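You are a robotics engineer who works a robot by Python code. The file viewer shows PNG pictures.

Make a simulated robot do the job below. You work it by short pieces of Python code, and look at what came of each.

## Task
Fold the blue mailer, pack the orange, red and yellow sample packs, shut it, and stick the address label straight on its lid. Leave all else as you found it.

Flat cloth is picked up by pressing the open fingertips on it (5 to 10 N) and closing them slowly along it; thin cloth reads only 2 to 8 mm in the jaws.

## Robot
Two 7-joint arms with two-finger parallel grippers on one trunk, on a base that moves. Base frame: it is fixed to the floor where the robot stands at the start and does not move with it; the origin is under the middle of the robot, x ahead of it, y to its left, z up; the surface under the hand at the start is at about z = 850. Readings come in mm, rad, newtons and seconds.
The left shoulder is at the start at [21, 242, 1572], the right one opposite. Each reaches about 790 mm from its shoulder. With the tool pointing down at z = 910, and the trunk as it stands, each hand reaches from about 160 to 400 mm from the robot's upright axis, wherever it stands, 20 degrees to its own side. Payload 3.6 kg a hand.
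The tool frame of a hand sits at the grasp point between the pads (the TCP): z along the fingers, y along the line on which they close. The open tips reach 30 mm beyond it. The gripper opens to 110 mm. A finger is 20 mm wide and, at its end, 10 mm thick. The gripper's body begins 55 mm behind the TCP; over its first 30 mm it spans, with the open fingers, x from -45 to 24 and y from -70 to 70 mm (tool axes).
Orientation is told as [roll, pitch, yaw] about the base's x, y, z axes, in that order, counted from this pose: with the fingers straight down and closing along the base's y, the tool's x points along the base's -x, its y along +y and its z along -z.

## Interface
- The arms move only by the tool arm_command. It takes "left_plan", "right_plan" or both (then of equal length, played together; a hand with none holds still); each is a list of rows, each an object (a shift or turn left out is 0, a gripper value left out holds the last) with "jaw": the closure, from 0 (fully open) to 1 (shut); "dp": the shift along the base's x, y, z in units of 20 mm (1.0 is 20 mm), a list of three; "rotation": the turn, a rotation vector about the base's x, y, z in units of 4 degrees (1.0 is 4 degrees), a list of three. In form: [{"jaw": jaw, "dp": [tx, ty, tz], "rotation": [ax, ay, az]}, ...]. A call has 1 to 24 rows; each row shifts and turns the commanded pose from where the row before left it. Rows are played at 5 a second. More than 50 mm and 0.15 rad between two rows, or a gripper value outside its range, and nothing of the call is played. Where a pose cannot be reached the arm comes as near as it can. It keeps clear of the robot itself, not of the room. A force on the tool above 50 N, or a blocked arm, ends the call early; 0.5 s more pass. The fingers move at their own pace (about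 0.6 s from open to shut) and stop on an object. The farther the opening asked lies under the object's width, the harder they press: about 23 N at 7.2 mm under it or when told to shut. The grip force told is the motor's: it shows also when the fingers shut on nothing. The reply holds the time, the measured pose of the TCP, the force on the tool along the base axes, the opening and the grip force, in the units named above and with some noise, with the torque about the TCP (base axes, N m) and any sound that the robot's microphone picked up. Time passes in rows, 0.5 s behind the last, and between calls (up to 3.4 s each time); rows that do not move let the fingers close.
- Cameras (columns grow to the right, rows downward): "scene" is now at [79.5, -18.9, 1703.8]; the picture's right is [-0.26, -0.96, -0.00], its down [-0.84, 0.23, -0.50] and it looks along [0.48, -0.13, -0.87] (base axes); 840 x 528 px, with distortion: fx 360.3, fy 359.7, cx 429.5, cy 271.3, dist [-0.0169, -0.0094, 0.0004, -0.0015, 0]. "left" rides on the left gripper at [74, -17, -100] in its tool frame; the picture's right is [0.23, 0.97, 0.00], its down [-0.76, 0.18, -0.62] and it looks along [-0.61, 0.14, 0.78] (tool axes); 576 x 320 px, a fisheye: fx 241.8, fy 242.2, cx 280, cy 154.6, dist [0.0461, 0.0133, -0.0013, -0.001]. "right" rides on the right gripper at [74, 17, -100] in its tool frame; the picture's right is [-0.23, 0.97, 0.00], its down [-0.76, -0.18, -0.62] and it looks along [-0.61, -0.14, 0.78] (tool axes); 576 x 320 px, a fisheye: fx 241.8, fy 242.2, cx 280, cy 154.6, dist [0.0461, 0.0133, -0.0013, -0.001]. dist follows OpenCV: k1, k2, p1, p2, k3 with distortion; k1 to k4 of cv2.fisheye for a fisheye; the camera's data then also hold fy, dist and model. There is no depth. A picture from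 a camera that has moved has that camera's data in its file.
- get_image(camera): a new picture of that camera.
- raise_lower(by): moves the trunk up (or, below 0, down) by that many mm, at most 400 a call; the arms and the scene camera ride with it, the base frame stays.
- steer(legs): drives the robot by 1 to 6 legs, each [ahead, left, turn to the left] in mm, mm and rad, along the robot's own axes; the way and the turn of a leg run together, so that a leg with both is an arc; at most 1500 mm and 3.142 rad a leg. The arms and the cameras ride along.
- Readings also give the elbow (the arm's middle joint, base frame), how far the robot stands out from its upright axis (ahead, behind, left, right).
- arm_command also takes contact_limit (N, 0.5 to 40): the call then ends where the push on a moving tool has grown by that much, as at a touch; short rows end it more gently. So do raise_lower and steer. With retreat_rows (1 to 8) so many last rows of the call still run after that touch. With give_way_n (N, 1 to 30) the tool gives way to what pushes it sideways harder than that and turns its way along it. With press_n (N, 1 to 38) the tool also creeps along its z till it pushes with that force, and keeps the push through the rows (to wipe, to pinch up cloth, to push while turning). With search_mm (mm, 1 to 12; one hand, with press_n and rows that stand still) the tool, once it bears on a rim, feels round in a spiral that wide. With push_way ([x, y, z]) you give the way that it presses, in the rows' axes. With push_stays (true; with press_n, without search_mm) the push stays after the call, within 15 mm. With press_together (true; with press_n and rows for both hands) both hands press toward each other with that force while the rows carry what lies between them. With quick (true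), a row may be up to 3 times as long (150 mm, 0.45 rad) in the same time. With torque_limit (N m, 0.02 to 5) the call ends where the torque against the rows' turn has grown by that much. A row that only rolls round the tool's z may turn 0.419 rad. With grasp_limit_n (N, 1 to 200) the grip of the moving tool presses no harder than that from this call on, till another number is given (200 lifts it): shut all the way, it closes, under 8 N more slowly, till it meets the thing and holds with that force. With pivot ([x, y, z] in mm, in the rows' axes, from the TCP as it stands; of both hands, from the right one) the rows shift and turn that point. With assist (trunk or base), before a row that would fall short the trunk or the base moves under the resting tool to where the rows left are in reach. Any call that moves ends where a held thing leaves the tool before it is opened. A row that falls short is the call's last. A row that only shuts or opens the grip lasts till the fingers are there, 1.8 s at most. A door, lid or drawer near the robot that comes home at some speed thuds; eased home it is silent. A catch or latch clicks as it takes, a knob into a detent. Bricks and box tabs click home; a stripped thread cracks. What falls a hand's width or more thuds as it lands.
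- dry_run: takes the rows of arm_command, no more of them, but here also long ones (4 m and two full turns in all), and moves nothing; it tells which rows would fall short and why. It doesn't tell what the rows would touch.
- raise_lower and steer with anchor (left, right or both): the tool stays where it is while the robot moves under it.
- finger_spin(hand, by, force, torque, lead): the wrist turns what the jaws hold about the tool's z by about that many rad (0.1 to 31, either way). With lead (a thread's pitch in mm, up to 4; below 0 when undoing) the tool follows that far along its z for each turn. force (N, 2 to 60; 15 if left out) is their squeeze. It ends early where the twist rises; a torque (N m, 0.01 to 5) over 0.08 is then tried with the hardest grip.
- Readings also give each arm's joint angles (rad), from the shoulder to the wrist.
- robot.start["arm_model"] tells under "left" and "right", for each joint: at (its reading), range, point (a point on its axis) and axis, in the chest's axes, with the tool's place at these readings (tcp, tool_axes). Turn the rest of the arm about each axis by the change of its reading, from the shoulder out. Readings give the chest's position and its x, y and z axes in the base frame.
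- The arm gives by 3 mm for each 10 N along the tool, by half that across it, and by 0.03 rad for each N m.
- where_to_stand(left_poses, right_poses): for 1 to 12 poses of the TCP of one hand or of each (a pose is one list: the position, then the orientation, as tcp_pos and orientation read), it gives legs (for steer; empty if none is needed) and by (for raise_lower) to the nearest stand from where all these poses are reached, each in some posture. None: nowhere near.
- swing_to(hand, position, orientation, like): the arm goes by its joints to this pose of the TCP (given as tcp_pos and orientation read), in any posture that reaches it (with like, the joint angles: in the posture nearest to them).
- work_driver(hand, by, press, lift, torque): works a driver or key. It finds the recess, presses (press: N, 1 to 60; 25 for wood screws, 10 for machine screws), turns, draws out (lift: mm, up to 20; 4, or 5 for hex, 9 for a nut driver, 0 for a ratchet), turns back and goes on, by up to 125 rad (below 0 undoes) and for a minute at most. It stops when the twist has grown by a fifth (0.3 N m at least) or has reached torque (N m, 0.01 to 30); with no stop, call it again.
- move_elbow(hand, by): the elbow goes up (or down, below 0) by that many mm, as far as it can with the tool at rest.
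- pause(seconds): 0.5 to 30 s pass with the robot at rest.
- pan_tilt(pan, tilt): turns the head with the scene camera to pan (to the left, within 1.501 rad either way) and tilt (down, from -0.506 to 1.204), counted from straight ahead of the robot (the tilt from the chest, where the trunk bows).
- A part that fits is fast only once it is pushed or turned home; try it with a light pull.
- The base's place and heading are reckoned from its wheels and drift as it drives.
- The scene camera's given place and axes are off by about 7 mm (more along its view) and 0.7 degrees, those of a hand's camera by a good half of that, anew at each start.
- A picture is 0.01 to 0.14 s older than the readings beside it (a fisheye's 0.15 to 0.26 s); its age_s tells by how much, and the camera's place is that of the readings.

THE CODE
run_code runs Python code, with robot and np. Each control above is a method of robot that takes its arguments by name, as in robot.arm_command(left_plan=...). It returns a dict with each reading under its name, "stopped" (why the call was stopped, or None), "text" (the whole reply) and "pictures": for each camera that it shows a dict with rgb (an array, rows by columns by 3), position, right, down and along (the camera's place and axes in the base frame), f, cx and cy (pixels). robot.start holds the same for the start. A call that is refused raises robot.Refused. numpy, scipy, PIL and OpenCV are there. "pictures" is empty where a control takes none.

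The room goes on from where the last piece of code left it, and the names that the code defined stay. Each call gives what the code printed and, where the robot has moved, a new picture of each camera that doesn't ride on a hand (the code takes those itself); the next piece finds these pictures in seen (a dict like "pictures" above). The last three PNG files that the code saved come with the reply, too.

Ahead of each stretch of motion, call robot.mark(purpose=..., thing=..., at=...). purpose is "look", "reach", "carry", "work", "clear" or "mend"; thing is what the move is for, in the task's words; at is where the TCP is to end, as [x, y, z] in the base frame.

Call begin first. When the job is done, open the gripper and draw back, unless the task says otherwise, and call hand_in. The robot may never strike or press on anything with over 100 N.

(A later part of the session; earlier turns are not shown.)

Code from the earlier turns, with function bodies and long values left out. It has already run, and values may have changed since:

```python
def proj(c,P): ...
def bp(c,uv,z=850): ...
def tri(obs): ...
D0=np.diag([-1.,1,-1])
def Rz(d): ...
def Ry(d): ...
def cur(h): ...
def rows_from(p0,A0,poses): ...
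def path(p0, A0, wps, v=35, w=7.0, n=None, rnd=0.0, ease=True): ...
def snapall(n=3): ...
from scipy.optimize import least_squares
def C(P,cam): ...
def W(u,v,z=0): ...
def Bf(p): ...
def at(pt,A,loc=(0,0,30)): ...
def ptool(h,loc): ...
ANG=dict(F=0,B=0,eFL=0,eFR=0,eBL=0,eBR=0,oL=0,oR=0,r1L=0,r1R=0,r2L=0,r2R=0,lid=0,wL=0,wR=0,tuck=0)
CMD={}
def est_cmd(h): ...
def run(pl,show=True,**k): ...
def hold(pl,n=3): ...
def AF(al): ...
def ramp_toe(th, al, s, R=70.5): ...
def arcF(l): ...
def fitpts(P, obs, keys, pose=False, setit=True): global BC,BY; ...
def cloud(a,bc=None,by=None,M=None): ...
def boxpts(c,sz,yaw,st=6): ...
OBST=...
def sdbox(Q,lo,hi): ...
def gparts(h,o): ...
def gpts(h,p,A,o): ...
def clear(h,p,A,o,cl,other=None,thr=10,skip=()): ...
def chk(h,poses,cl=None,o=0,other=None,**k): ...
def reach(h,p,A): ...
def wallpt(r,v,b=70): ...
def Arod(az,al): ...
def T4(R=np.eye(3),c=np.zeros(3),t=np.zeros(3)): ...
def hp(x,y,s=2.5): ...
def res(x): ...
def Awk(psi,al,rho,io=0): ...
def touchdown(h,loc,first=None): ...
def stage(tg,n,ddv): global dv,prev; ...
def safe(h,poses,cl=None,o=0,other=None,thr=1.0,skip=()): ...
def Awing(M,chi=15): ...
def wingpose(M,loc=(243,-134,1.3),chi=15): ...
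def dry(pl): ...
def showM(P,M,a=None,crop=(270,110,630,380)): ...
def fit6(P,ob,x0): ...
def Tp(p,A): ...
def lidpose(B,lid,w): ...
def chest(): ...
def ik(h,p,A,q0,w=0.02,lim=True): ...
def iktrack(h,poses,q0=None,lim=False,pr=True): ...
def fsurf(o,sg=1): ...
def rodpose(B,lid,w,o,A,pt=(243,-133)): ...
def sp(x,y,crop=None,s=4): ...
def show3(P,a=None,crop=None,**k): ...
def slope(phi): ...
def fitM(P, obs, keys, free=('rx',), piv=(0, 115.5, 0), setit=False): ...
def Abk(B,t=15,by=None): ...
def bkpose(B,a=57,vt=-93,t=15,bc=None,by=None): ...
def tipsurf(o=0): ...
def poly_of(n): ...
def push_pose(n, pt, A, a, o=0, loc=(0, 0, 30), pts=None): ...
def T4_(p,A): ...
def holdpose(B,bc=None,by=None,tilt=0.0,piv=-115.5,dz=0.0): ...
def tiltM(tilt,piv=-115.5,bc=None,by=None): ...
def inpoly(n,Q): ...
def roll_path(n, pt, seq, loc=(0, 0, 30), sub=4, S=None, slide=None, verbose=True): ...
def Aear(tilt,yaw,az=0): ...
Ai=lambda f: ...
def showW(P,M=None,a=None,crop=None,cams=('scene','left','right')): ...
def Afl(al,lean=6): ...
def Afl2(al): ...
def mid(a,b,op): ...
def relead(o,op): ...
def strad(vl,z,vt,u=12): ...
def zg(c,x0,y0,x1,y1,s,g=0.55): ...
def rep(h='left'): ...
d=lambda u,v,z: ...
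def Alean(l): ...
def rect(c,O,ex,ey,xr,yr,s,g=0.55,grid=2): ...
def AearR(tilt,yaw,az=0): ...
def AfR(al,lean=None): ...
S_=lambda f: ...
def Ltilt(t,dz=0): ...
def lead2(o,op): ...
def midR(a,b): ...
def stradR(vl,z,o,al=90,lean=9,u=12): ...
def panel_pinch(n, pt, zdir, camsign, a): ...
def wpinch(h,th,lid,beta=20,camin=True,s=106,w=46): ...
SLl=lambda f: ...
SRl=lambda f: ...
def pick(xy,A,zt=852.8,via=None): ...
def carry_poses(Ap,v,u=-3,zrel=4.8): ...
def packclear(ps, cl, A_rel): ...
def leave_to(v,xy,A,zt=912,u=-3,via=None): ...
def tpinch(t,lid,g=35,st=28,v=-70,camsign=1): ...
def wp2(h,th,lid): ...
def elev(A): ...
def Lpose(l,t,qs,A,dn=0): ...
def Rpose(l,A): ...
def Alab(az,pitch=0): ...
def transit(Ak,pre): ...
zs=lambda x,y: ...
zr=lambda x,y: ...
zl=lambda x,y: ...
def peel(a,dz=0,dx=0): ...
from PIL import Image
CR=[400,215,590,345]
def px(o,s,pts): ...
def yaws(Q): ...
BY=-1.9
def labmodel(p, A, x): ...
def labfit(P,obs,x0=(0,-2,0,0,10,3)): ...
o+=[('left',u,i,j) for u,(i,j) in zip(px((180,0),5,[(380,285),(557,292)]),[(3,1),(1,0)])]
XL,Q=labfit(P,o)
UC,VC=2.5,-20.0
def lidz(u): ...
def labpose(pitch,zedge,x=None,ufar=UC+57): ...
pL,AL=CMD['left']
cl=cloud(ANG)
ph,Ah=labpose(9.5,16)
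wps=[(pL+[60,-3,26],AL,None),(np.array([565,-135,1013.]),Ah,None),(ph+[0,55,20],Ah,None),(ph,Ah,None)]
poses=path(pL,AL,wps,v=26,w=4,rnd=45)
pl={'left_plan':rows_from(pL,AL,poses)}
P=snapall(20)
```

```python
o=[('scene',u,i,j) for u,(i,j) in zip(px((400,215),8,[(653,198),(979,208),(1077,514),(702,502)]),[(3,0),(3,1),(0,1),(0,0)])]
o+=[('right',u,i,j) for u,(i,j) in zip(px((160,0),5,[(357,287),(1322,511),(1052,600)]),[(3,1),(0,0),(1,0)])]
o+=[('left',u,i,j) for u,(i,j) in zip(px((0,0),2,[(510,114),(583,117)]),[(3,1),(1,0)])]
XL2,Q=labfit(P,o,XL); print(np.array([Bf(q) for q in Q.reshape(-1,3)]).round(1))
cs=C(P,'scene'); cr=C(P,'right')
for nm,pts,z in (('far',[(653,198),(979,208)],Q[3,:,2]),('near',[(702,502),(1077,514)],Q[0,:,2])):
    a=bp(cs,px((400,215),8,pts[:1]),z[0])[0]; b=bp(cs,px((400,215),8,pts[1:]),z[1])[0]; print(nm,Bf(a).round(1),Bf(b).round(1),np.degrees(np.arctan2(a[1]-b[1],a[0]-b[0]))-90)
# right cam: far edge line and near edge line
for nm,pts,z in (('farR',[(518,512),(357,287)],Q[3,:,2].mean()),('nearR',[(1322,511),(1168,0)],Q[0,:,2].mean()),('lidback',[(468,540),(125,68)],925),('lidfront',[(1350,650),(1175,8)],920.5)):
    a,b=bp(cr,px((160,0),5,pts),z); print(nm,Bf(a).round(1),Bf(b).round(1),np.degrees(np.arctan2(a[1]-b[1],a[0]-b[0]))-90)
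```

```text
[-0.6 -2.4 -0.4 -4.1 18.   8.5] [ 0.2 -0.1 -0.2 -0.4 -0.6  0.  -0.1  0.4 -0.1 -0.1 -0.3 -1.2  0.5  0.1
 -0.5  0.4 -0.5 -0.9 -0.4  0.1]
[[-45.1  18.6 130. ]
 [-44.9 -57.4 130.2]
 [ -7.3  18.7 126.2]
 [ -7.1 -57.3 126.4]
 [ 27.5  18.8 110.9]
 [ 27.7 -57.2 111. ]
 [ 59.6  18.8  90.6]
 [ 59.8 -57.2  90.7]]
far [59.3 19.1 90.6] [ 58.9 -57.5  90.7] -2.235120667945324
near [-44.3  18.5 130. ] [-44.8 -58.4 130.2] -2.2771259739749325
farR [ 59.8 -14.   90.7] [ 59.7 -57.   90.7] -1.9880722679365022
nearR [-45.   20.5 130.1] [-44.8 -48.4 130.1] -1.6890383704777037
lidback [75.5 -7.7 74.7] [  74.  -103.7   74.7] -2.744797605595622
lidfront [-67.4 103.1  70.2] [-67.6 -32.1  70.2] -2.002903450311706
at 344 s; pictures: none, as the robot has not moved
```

```python
pL,AL=CMD['left']; pR,AR=CMD['right']
tip0=pL+AL@[0,0,30]; print(Bf(tip0),Bf(ptool('left',(0,0,30))))
off=tip0-ptool('left',(0,0,30))
u0,v0,z0=Bf(ptool('left',(0,0,30)))
def Lp(u,z,pitch):
    A=Rz(BY)@Ry(pitch-9.5)@Rz(-BY)@AL
    return (at(W(u,v0-0.3,z)+off,A),A,None)
wl=[Lp(u0,z0-16,9.5),Lp(u0-3.8,z0-26,10.5),Lp(u0-6.6,z0-35,12),Lp(u0-8.2,86.5,13)]
wr=[(at(W(43,VC,lidz(43)+11),AR),AR,None)]
PL=path(pL,AL,wl,v=5,w=2,n=11,rnd=4); PR=path(pR,AR,wr,n=11)
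print(safe('left',PL,cl,0,[('right',p,A,0) for p,A,_ in PR],thr=5))
for a,b in zip(PL,PR): print(Bf(a[0]+a[1]@[0,0,30]).round(1),Bf(b[0]+b[1]@[0,0,30]).round(1))
pl={'left_plan':rows_from(pL,AL,PL),'right_plan':rows_from(pR,AR,PR)}
if dry(pl):
    robot.mark(purpose='carry',thing='address label',at=wl[-1][0].tolist())
    r=run(hold(pl,1),contact_limit=4)
    P=snapall(20)
    zg(P['scene'],*CR,8,0.7).save('a.png')
    Image.fromarray(P['left']['rgb']).resize((1152,640),Image.LANCZOS).save('b.png')
    Image.fromarray(P['right']['rgb']).resize((1152,640),Image.LANCZOS).save('c.png')
```

```text
[-29.00158056 -17.34843831 129.27412697] [-29.31222002 -16.90646867 129.4784522 ]
True
[-29.  -17.4 127. ] [ 44.9 -19.9 134.6]
[-29.  -17.5 122.7] [ 44.7 -19.9 129.4]
[-29.  -17.6 118.5] [ 44.5 -19.9 124.2]
[-29.2 -17.6 114.3] [ 44.3 -19.9 119. ]
[-30.2 -17.6 110.1] [ 44.1 -19.9 113.8]
[-31.8 -17.6 106. ] [ 43.9 -19.9 108.6]
[-33.2 -17.6 101.8] [ 43.7 -19.9 103.4]
[-34.6 -17.6  97.5] [ 43.5 -20.   98.3]
[-35.8 -17.6  93.1] [ 43.3 -20.   93.1]
[-36.7 -17.6  88.7] [ 43.1 -20.   87.9]
[-37.2 -17.6  86.3] [ 43. -20.  85.]
11 rows: every row is in reach
t=346.8 stopped=None
 l p=[630.8, -326.2, 942.1] o=[78.6, -6.2, -118.9] F=[0.6, -0.8, 0.9] M=[0.02, 0.01, 0.01] open=0.4 gf=22.9 elbow=[367.3, 13.7, 1092.9]
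 r p=[735.9, -347.7, 964.7] o=[-0.3, -0.2, 70.4] F=[-0.4, 0.0, -0.1] M=[0.02, 0.01, -0.03] open=0.0 gf=18.3 elbow=[610.1, -591.5, 1256.4] []
at 347 s; pictures: scene, a.png, b.png, c.png
```

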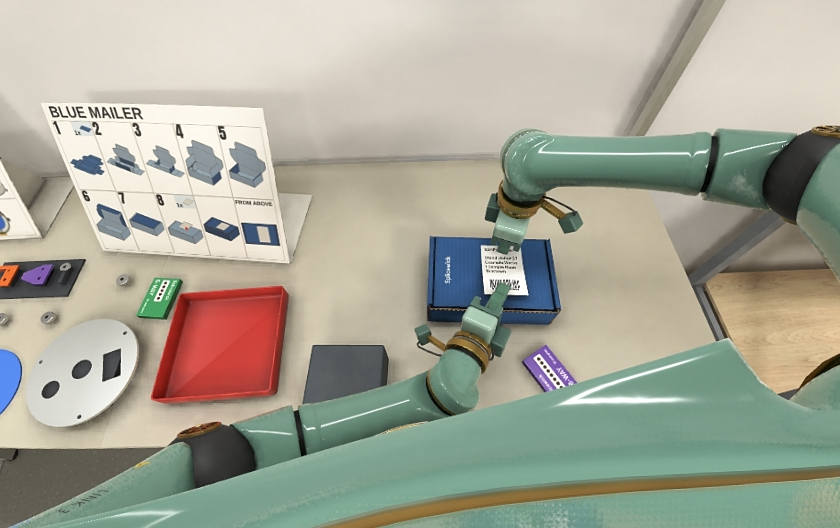

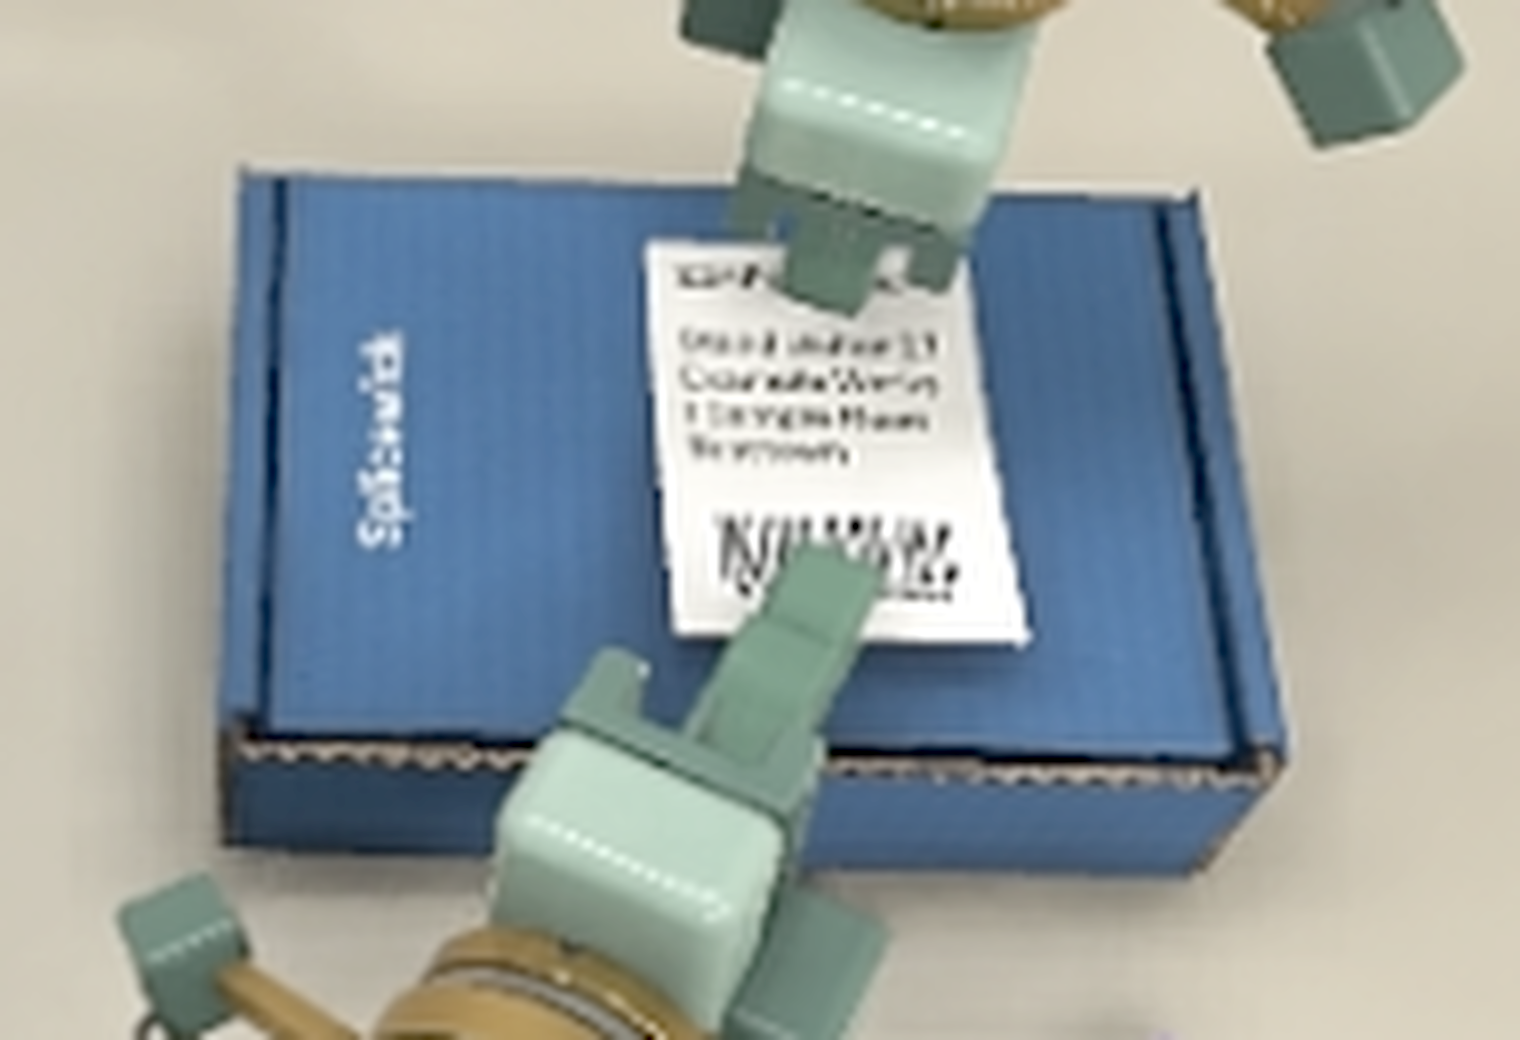

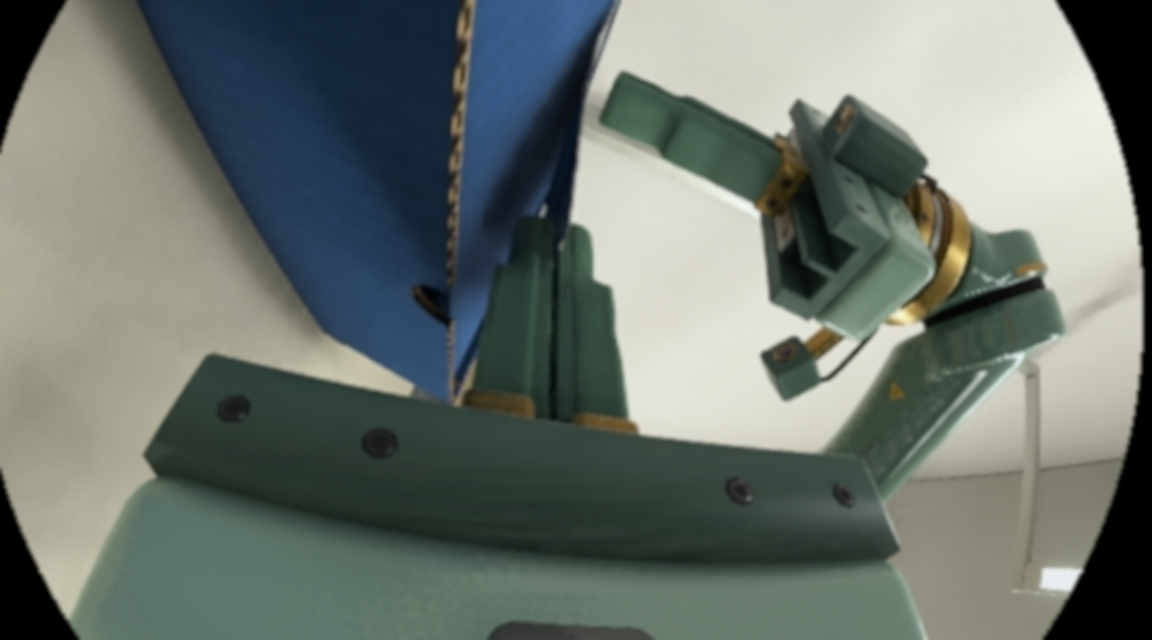

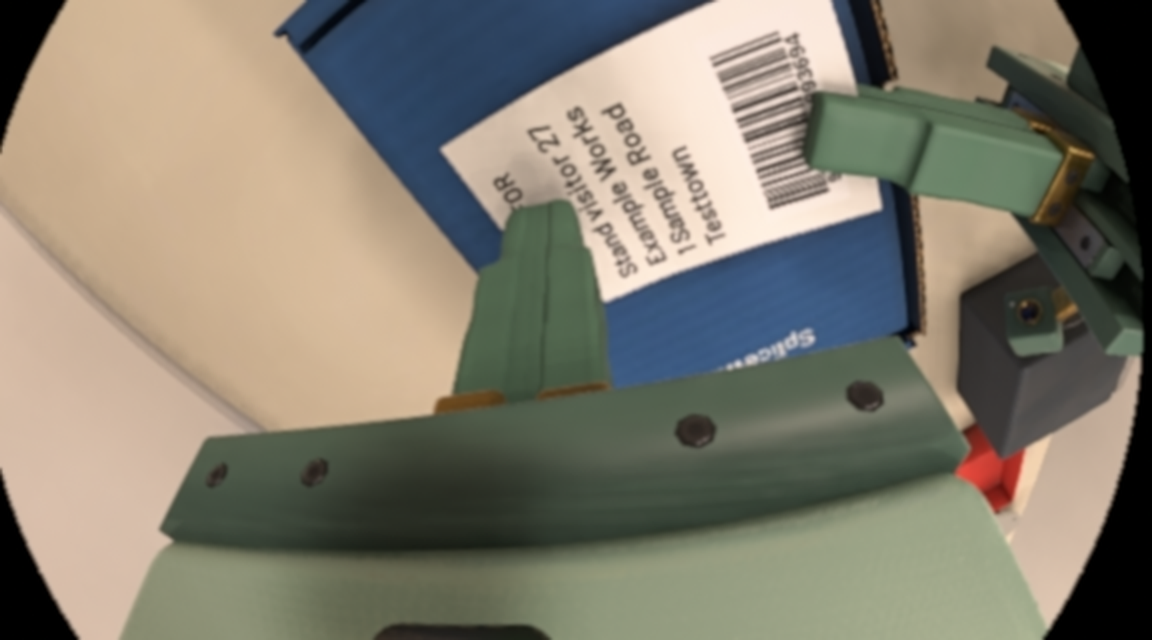

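```python
cs=C(P,'scene'); cr=C(P,'right')
ex=Rz(BY)@[0,-1.,0]; ey=Rz(BY)@[1.,0,0]
rect(cr,W(0,0,74.3),ex,ey,(-50,130),(-80,90),6,0.8,10).save('a.png')
rect(cs,W(0,0,74.3),ex,ey,(-125,125),(-85,90),5,0.8,10).save('b.png')
zg(P['left'],230,0,330,140,7,0.5).save('c.png')
print(Bf(ptool('left',(0,0,30))),Bf(ptool('right',(0,0,30))))
```

```text
[-37.24936948 -16.43649694  85.90983397] [ 42.78242468 -20.42999318  84.400615  ]
at 347 s; pictures: a.png, b.png, c.png
```

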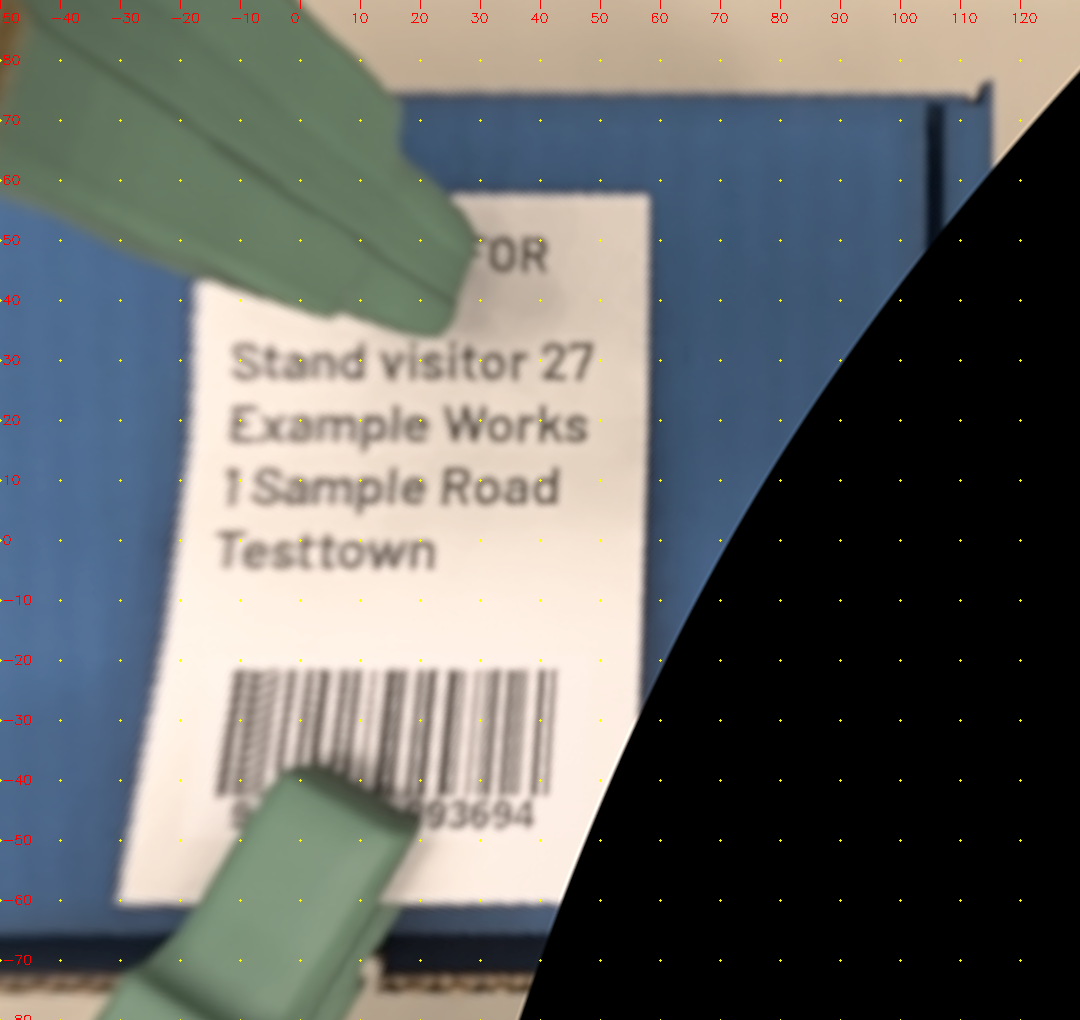

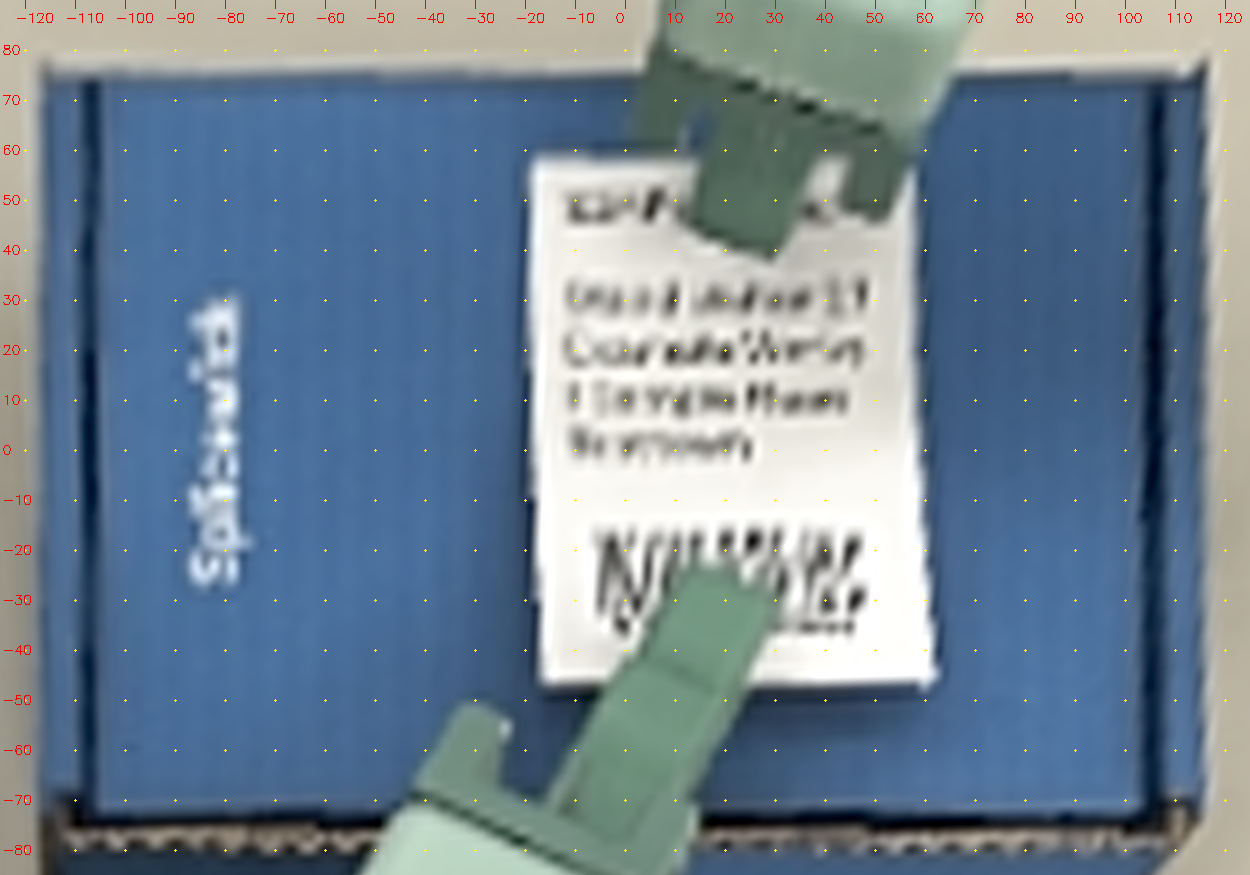

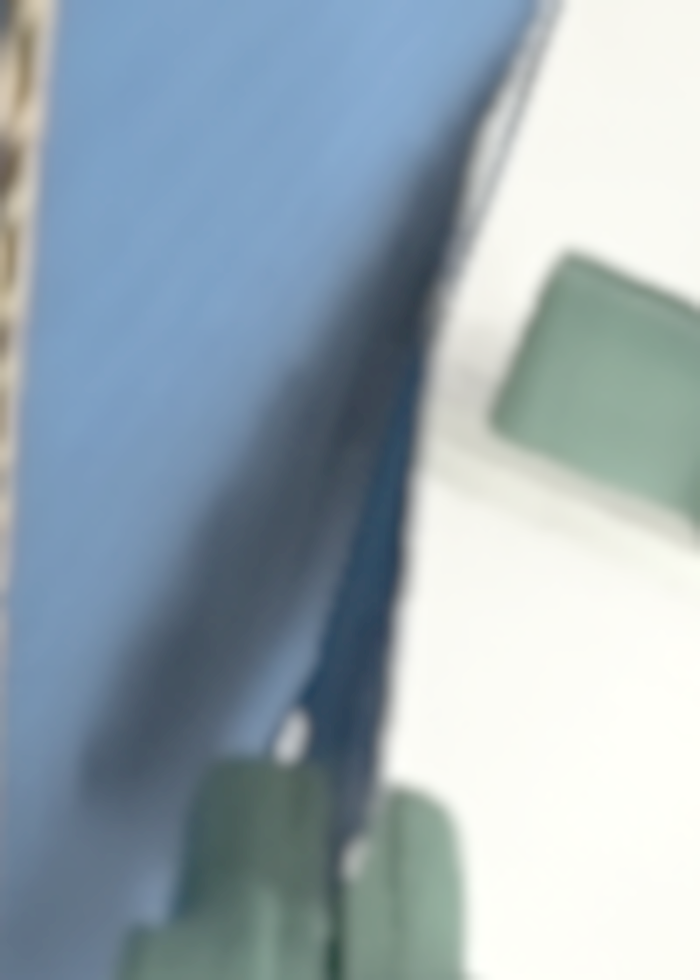

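```python
robot.mark(purpose='work',thing='address label',at=(cur('right')[0]+[0,0,-11]).tolist())
rows=[{'dp':[0,0,-dz/20]} for dz in (3.5,3,2,1.5,1,1,1,1,1)]
r=run({'right_plan':rows},contact_limit=5)
print(Bf(ptool('right',(0,0,30))))
P=snapall(10)
rect(C(P,'right'),W(0,0,74.3),ex,ey,(-50,130),(-80,90),5,0.8,10).save('a.png')
```

```text
t=349.1 stopped=stopped in row 9 (right hand): the force on the tool changed by as much as was asked; the commanded pose now lies on the row's line, as far along as the tool got
 l p=[631.1, -326.3, 942.0] o=[78.6, -6.2, -118.9] F=[0.2, 1.4, -0.3] M=[0.05, 0.0, 0.03] open=0.4 gf=22.7 elbow=[367.3, 13.7, 1092.9]
 r p=[736.1, -347.6, 954.3] o=[-0.3, -0.2, 70.4] F=[0.2, 0.3, 2.5] M=[0.0, 0.02, -0.03] open=0.0 gf=17.7 elbow=[612.3, -581.5, 1249.7] []
[ 42.97899921 -20.32341713  74.000615  ]
at 349 s; pictures: scene, a.png
```

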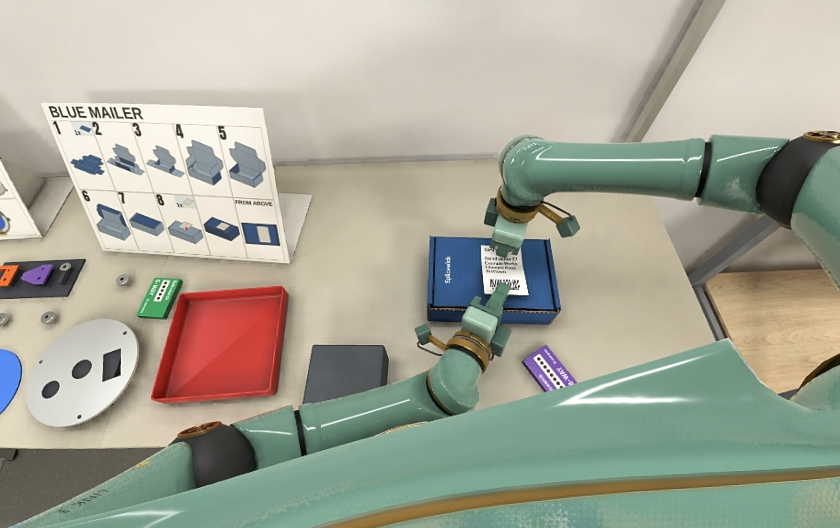

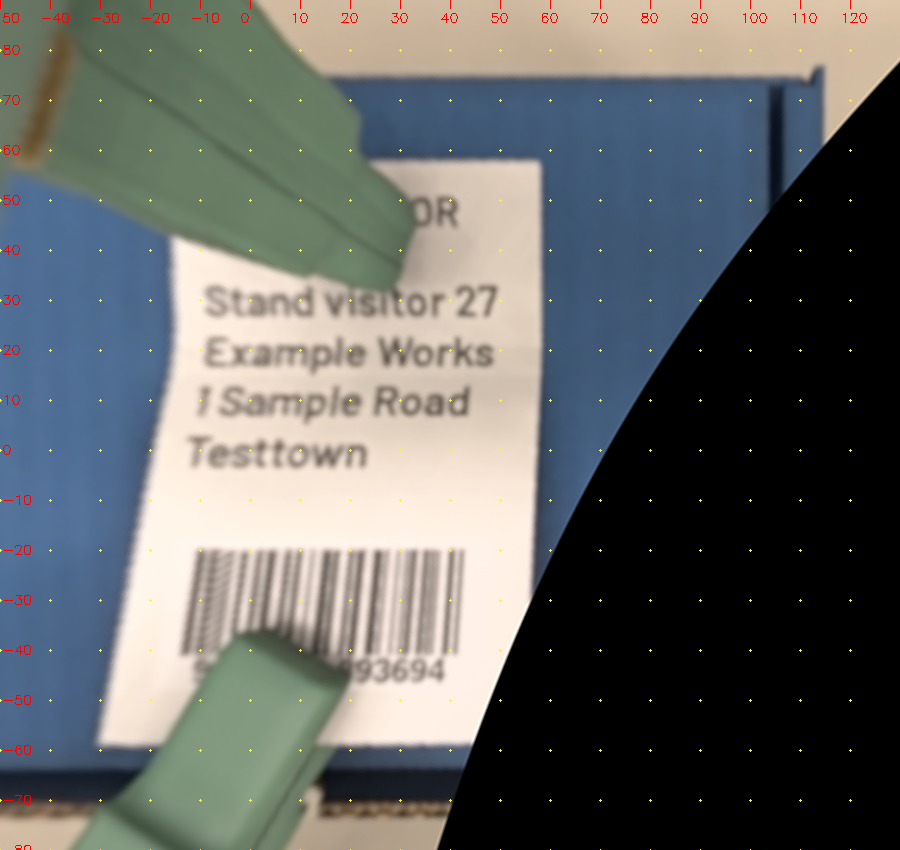

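```python
r=run({'right_plan':[{'dp':[0,0,-1.0/20]},{'dp':[0,0,-0.8/20]}]})
pL,AL=cur('left'); CMD['left']=(pL,AL)
zt=AL[:,2]; yt=AL[:,1]
wl=[(pL+yt*2.5,AL,6),(pL+yt*2.5,AL,6)]+[(pL+yt*2.5-zt*s,AL,6) for s in (4,9,14,19,24,29,34,39)]
print(safe('left',wl,cl,6,('right',*cur('right'),0),thr=4))
pl={'left_plan':rows_from(pL,AL,wl)}
if dry(pl):
    robot.mark(purpose='clear',thing='address label',at=wl[-1][0].tolist())
    r=run(hold(pl,1),contact_limit=4)
    P=snapall(10)
    zg(P['scene'],*CR,8,0.7).save('a.png')
    Image.fromarray(P['left']['rgb']).resize((1152,640),Image.LANCZOS).save('b.png')
    Image.fromarray(P['right']['rgb']).resize((1152,640),Image.LANCZOS).save('c.png')
```

```text
t=349.6 stopped=None
 l p=[631.1, -326.2, 942.1] o=[78.6, -6.1, -118.9] F=[-0.1, 1.2, -0.3] M=[0.06, 0.01, 0.0] open=0.4 gf=23.2 elbow=[364.1, 14.0, 1094.0]
 r p=[736.0, -347.7, 954.2] o=[-0.4, -0.2, 70.4] F=[-0.1, -1.0, 6.4] M=[-0.04, -0.11, -0.02] open=0.0 gf=18.3 elbow=[612.3, -581.5, 1249.7] []
True
10 rows: every row is in reach
t=352.0 stopped=None
 l p=[598.1, -307.4, 952.8] o=[78.6, -6.1, -118.9] F=[0.7, 0.2, -0.4] M=[-0.03, 0.0, 0.04] open=6.6 gf=0.1 elbow=[345.0, 44.1, 1080.8]
 r p=[735.9, -347.6, 954.2] o=[-0.6, -0.4, 70.5] F=[1.0, -0.8, 5.5] M=[0.01, -0.09, 0.04] open=0.0 gf=17.9 elbow=[606.8, -586.8, 1252.8] []
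at 352 s; pictures: scene, a.png, b.png, c.png
```

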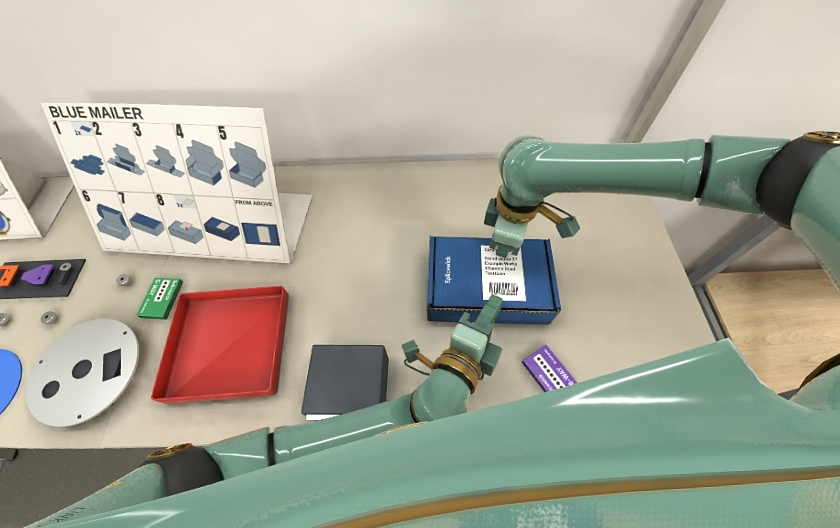

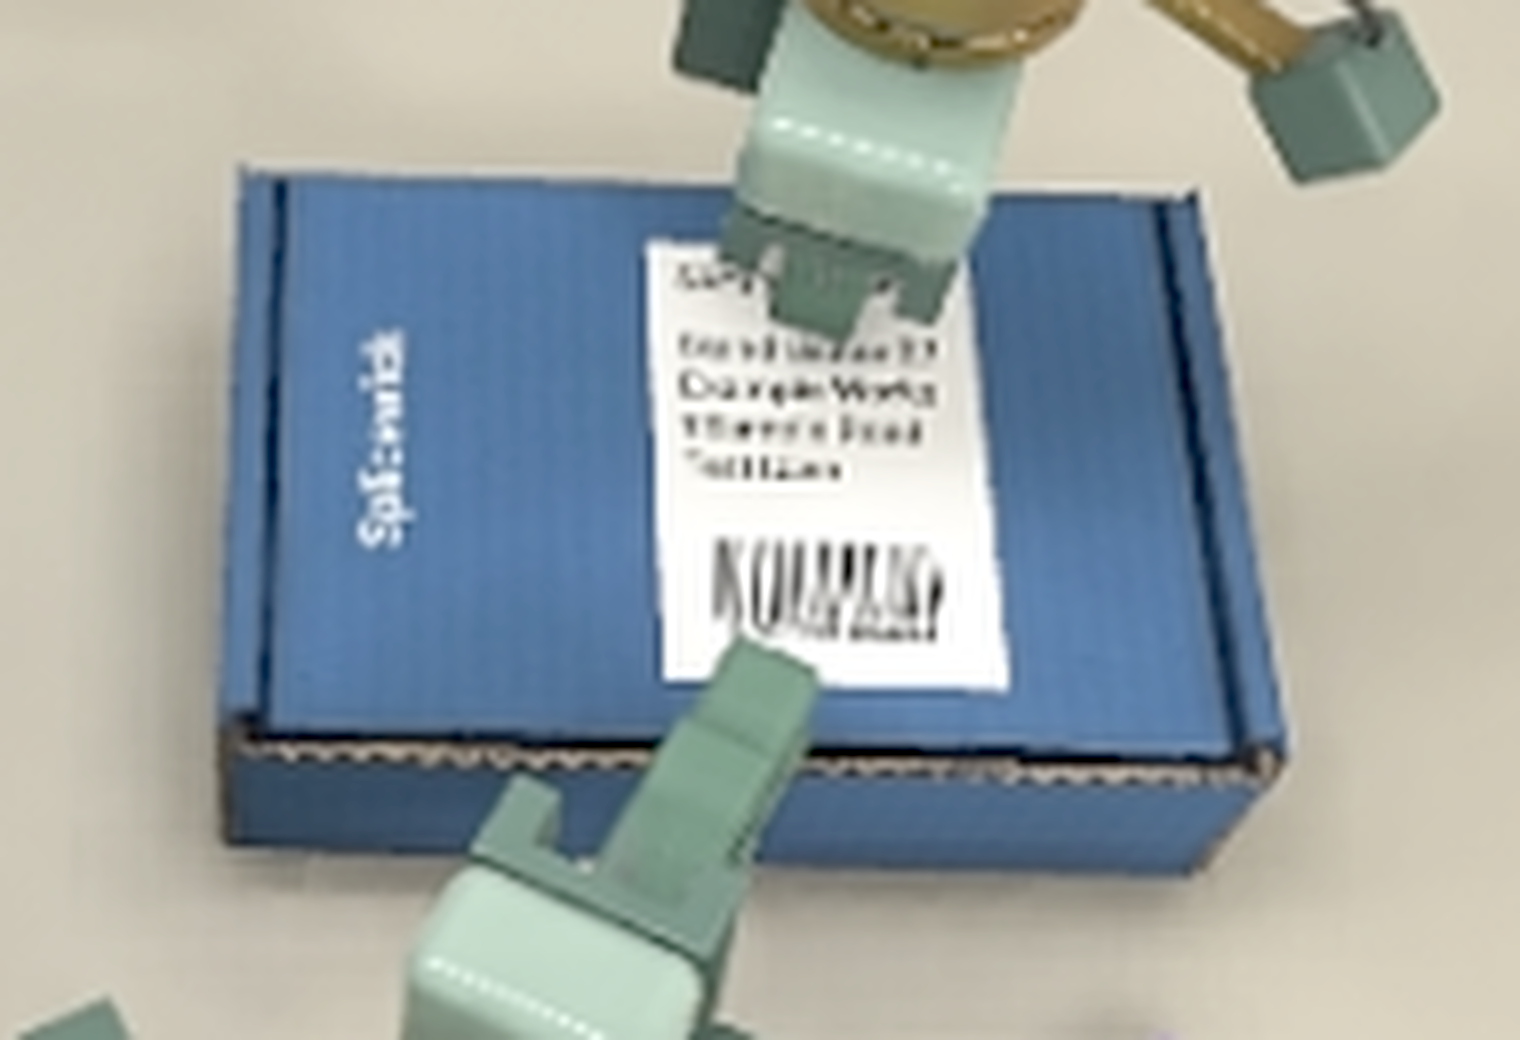

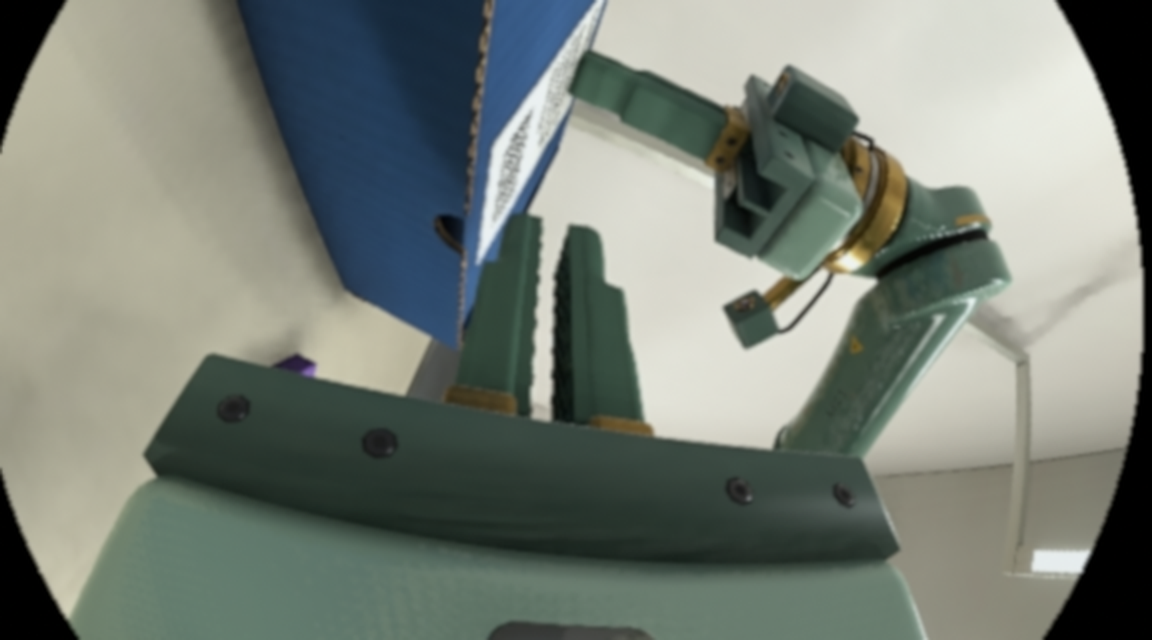

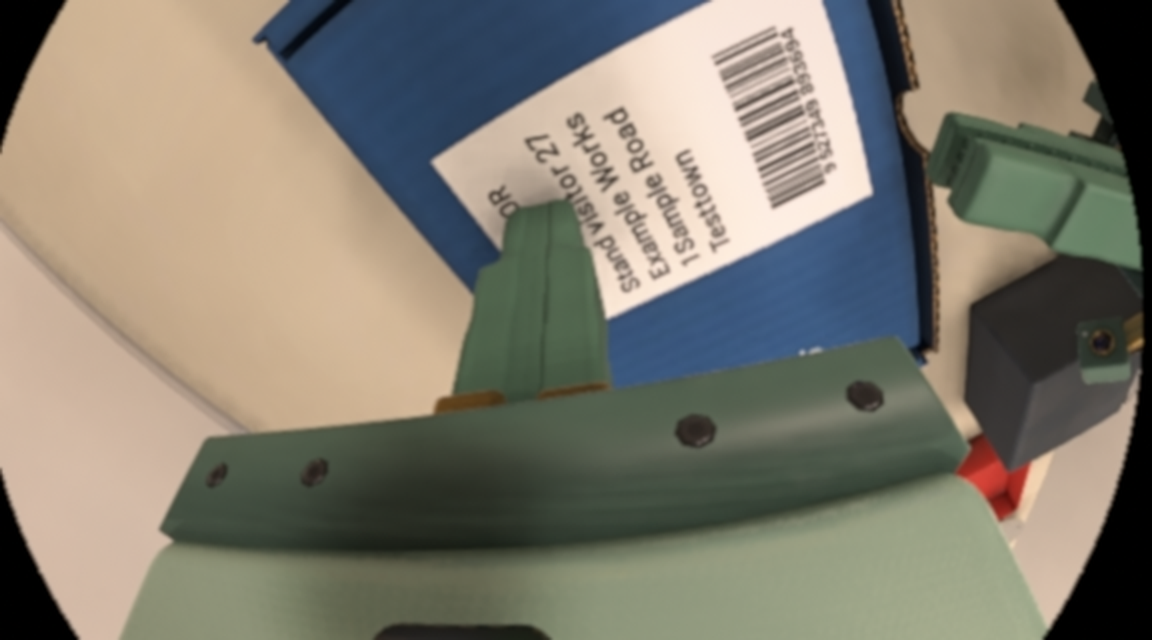

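```python
pL,AL=CMD['left']; est_cmd('right'); pR,AR0=CMD['right']; AR=Rz(70.4)@D0
park=np.array([548,-170,1055.])
PL=path(pL,AL,[(pL+[-22,25,30],AL,None),(park,AL,110)],v=28,rnd=25)
n=len(PL); print(n)
def Rp(u,h): return (at(W(u,VC,lidz(u)+h),AR),AR,None)
PR=path(pR,AR0,[Rp(43,7),Rp(6,8),Rp(1,2)],n=n,rnd=4)
print(safe('left',PL,cl,6,[('right',p,A,0) for p,A,_ in PR],thr=8))
for a,b in zip(PL,PR): print(a[0].round(0),a[2],Bf(b[0]+b[1]@[0,0,30]).round(1))
pl={'left_plan':rows_from(pL,AL,PL),'right_plan':rows_from(pR,AR0,PR)}
ok=dry(pl)
```

```text
8
True
[ 591. -299.  962.] None [ 42.9 -20.1  76.4]
[ 580. -284.  978.] None [ 39.9 -20.   80.9]
[ 572. -265.  993.] 110 [ 32.5 -20.   81. ]
[ 567. -245. 1007.] 110 [ 24.9 -20.   80.9]
[ 562. -224. 1020.] 110 [ 17.4 -20.   80.9]
[ 556. -203. 1034.] 110 [  9.8 -20.   80.8]
[ 551. -182. 1048.] 110 [  3.6 -20.   77.8]
[ 548. -170. 1055.] 110 [  1.  -20.   74.6]
8 rows: every row is in reach
at 352 s; pictures: scene
```

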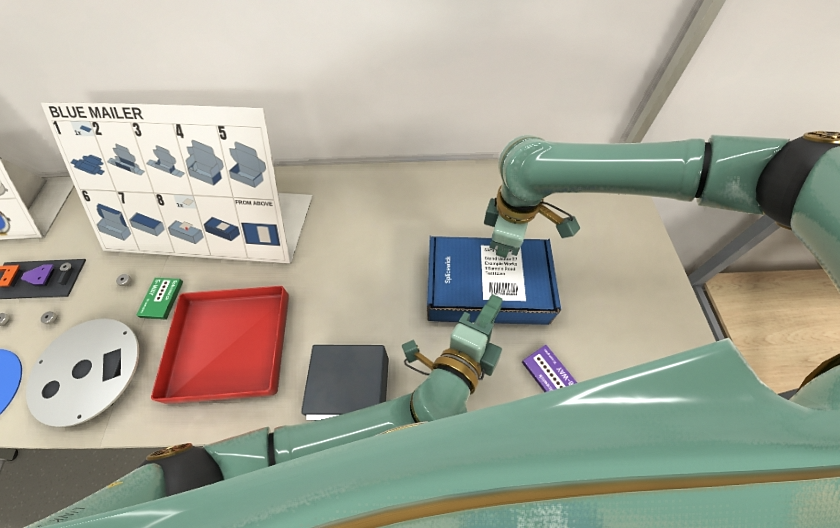

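```python
robot.mark(purpose='work',thing='address label',at=Rp(1,0)[0].tolist())
r=run(pl)
if not r['bad']:
    r=run({'right_plan':[{} for i in range(6)]},press_n=8)
    print(r['text'][:400]); print(Bf(ptool('right',(0,0,30))))
P=snapall(10)
rect(C(P,'right'),W(0,0,72.6),ex,ey,(-50,130),(-90,90),5,0.8,10).save('a.png')
```

```text
t=354.1 stopped=None
 l p=[549.5, -171.1, 1055.0] o=[78.4, -6.0, -119.1] F=[0.1, 0.3, -0.2] M=[-0.02, 0.01, -0.01] open=109.5 gf=0.0 elbow=[306.7, 201.1, 1126.0]
 r p=[694.4, -345.4, 954.3] o=[-0.1, -0.2, 70.4] F=[0.5, 0.2, -0.2] M=[-0.01, 0.0, -0.03] open=0.0 gf=17.7 elbow=[600.9, -599.7, 1253.1] []
t=355.4 stopped=None
 l p=[549.4, -171.7, 1056.5] o=[78.6, -6.0, -118.9] F=[0.04, 0.28, 0.17] M=[0.0, 0.1, 0.01] open=109.5 gf=0.0 elbow=[304.1, 199.2, 1124.1]
 r p=[694.0, -345.4, 951.8] o=[-0.2, -0.3, 70.4] F=[-0.81, -1.47, 6.49] M=[0.02, -0.04, 0.02] open=0.0 gf=17.8 elbow=[599.6, -597.2, 1250.4] []
clock: 355.4
left_tcp_pos: [549.4, -171.7, 1056.5]
left_orientation: [1.371, -0.105, -2.076]
left_contact_force: [-0.8, 0.4, -0.3]
left_mean force: [0.04, 0.28, 0.17]
left_moment: [0.0, 0.1, 0.01]
left_opening: 109.5
left_finger_force: 0.0
left_joint angles: [0.456, 0.593, -1.587, 2.154, -0.642, -0.942, 0.183]
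left_elbow: [304.1, 199.2, 1124.1]
right_tcp_pos: [694.0, -345.4, 951.8]
right_orientati
[  0.78115216 -19.47365133  71.50051   ]
at 355 s; pictures: scene, a.png
```

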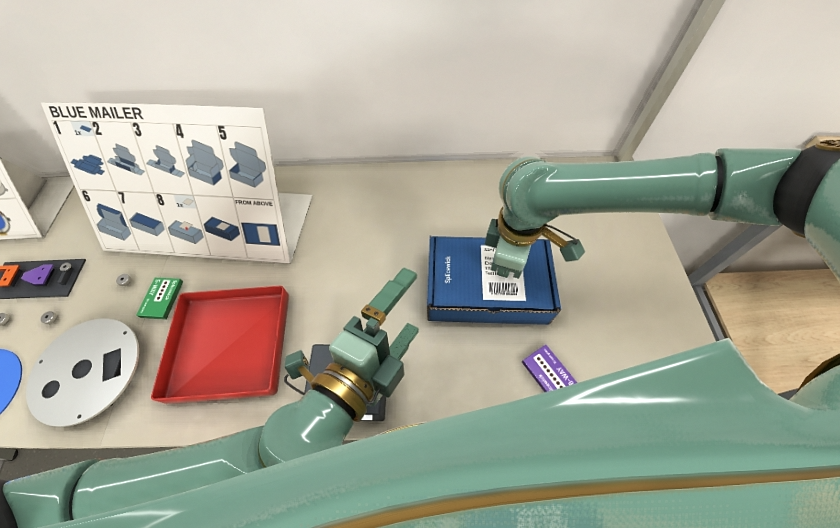

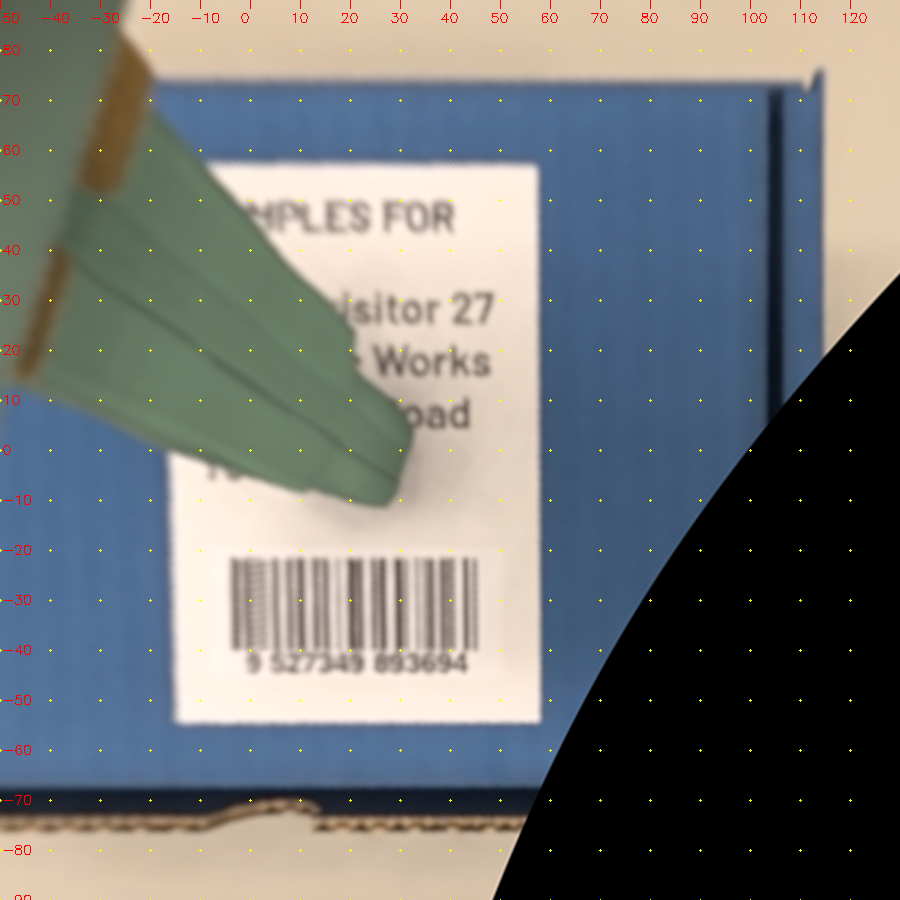

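```python
pR,AR0=CMD['right']
PR=[Rp(1,3),Rp(-3,7),Rp(-15,8),Rp(-29,7),Rp(-37,4),Rp(-38,0.7)]
pl={'right_plan':rows_from(pR,AR0,PR)}
if dry(pl):
    robot.mark(purpose='work',thing='address label',at=Rp(-38,0)[0].tolist())
    r=run(pl)
    if not r['bad']:
        r=run({'right_plan':[{} for i in range(7)]},press_n=8); print(Bf(ptool('right',(0,0,30))))
P=snapall(10)
rect(C(P,'right'),W(0,0,71.6),ex,ey,(-50,130),(-90,90),5,0.8,10).save('a.png')
Image.fromarray(P['left']['rgb']).resize((1152,640),Image.LANCZOS).save('b.png')
```

```text
6 rows: every row is in reach
t=356.9 stopped=None
 l p=[549.7, -170.7, 1056.3] o=[78.6, -6.0, -118.9] F=[0.6, 1.2, 0.6] M=[0.02, 0.01, -0.02] open=109.5 gf=0.1 elbow=[304.1, 199.2, 1124.1]
 r p=[656.2, -345.4, 952.3] o=[0.2, 0.4, 70.4] F=[0.6, 0.1, -0.5] M=[0.01, 0.0, 0.01] open=0.0 gf=18.0 elbow=[593.9, -607.6, 1248.6] []
t=358.5 stopped=None
 l p=[548.3, -171.7, 1056.6] o=[78.6, -6.0, -118.9] F=[0.0, 0.21, -0.15] M=[-0.02, 0.01, 0.0] open=109.5 gf=0.1 elbow=[306.6, 199.8, 1125.2]
 r p=[656.6, -346.3, 950.9] o=[0.1, 0.3, 70.4] F=[-1.1, -1.41, 7.59] M=[0.01, -0.04, 0.02] open=0.0 gf=18.0 elbow=[595.5, -609.5, 1245.5] []
[-36.77390295 -21.86253204  70.60039   ]
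at 359 s; pictures: scene, a.png, b.png
```

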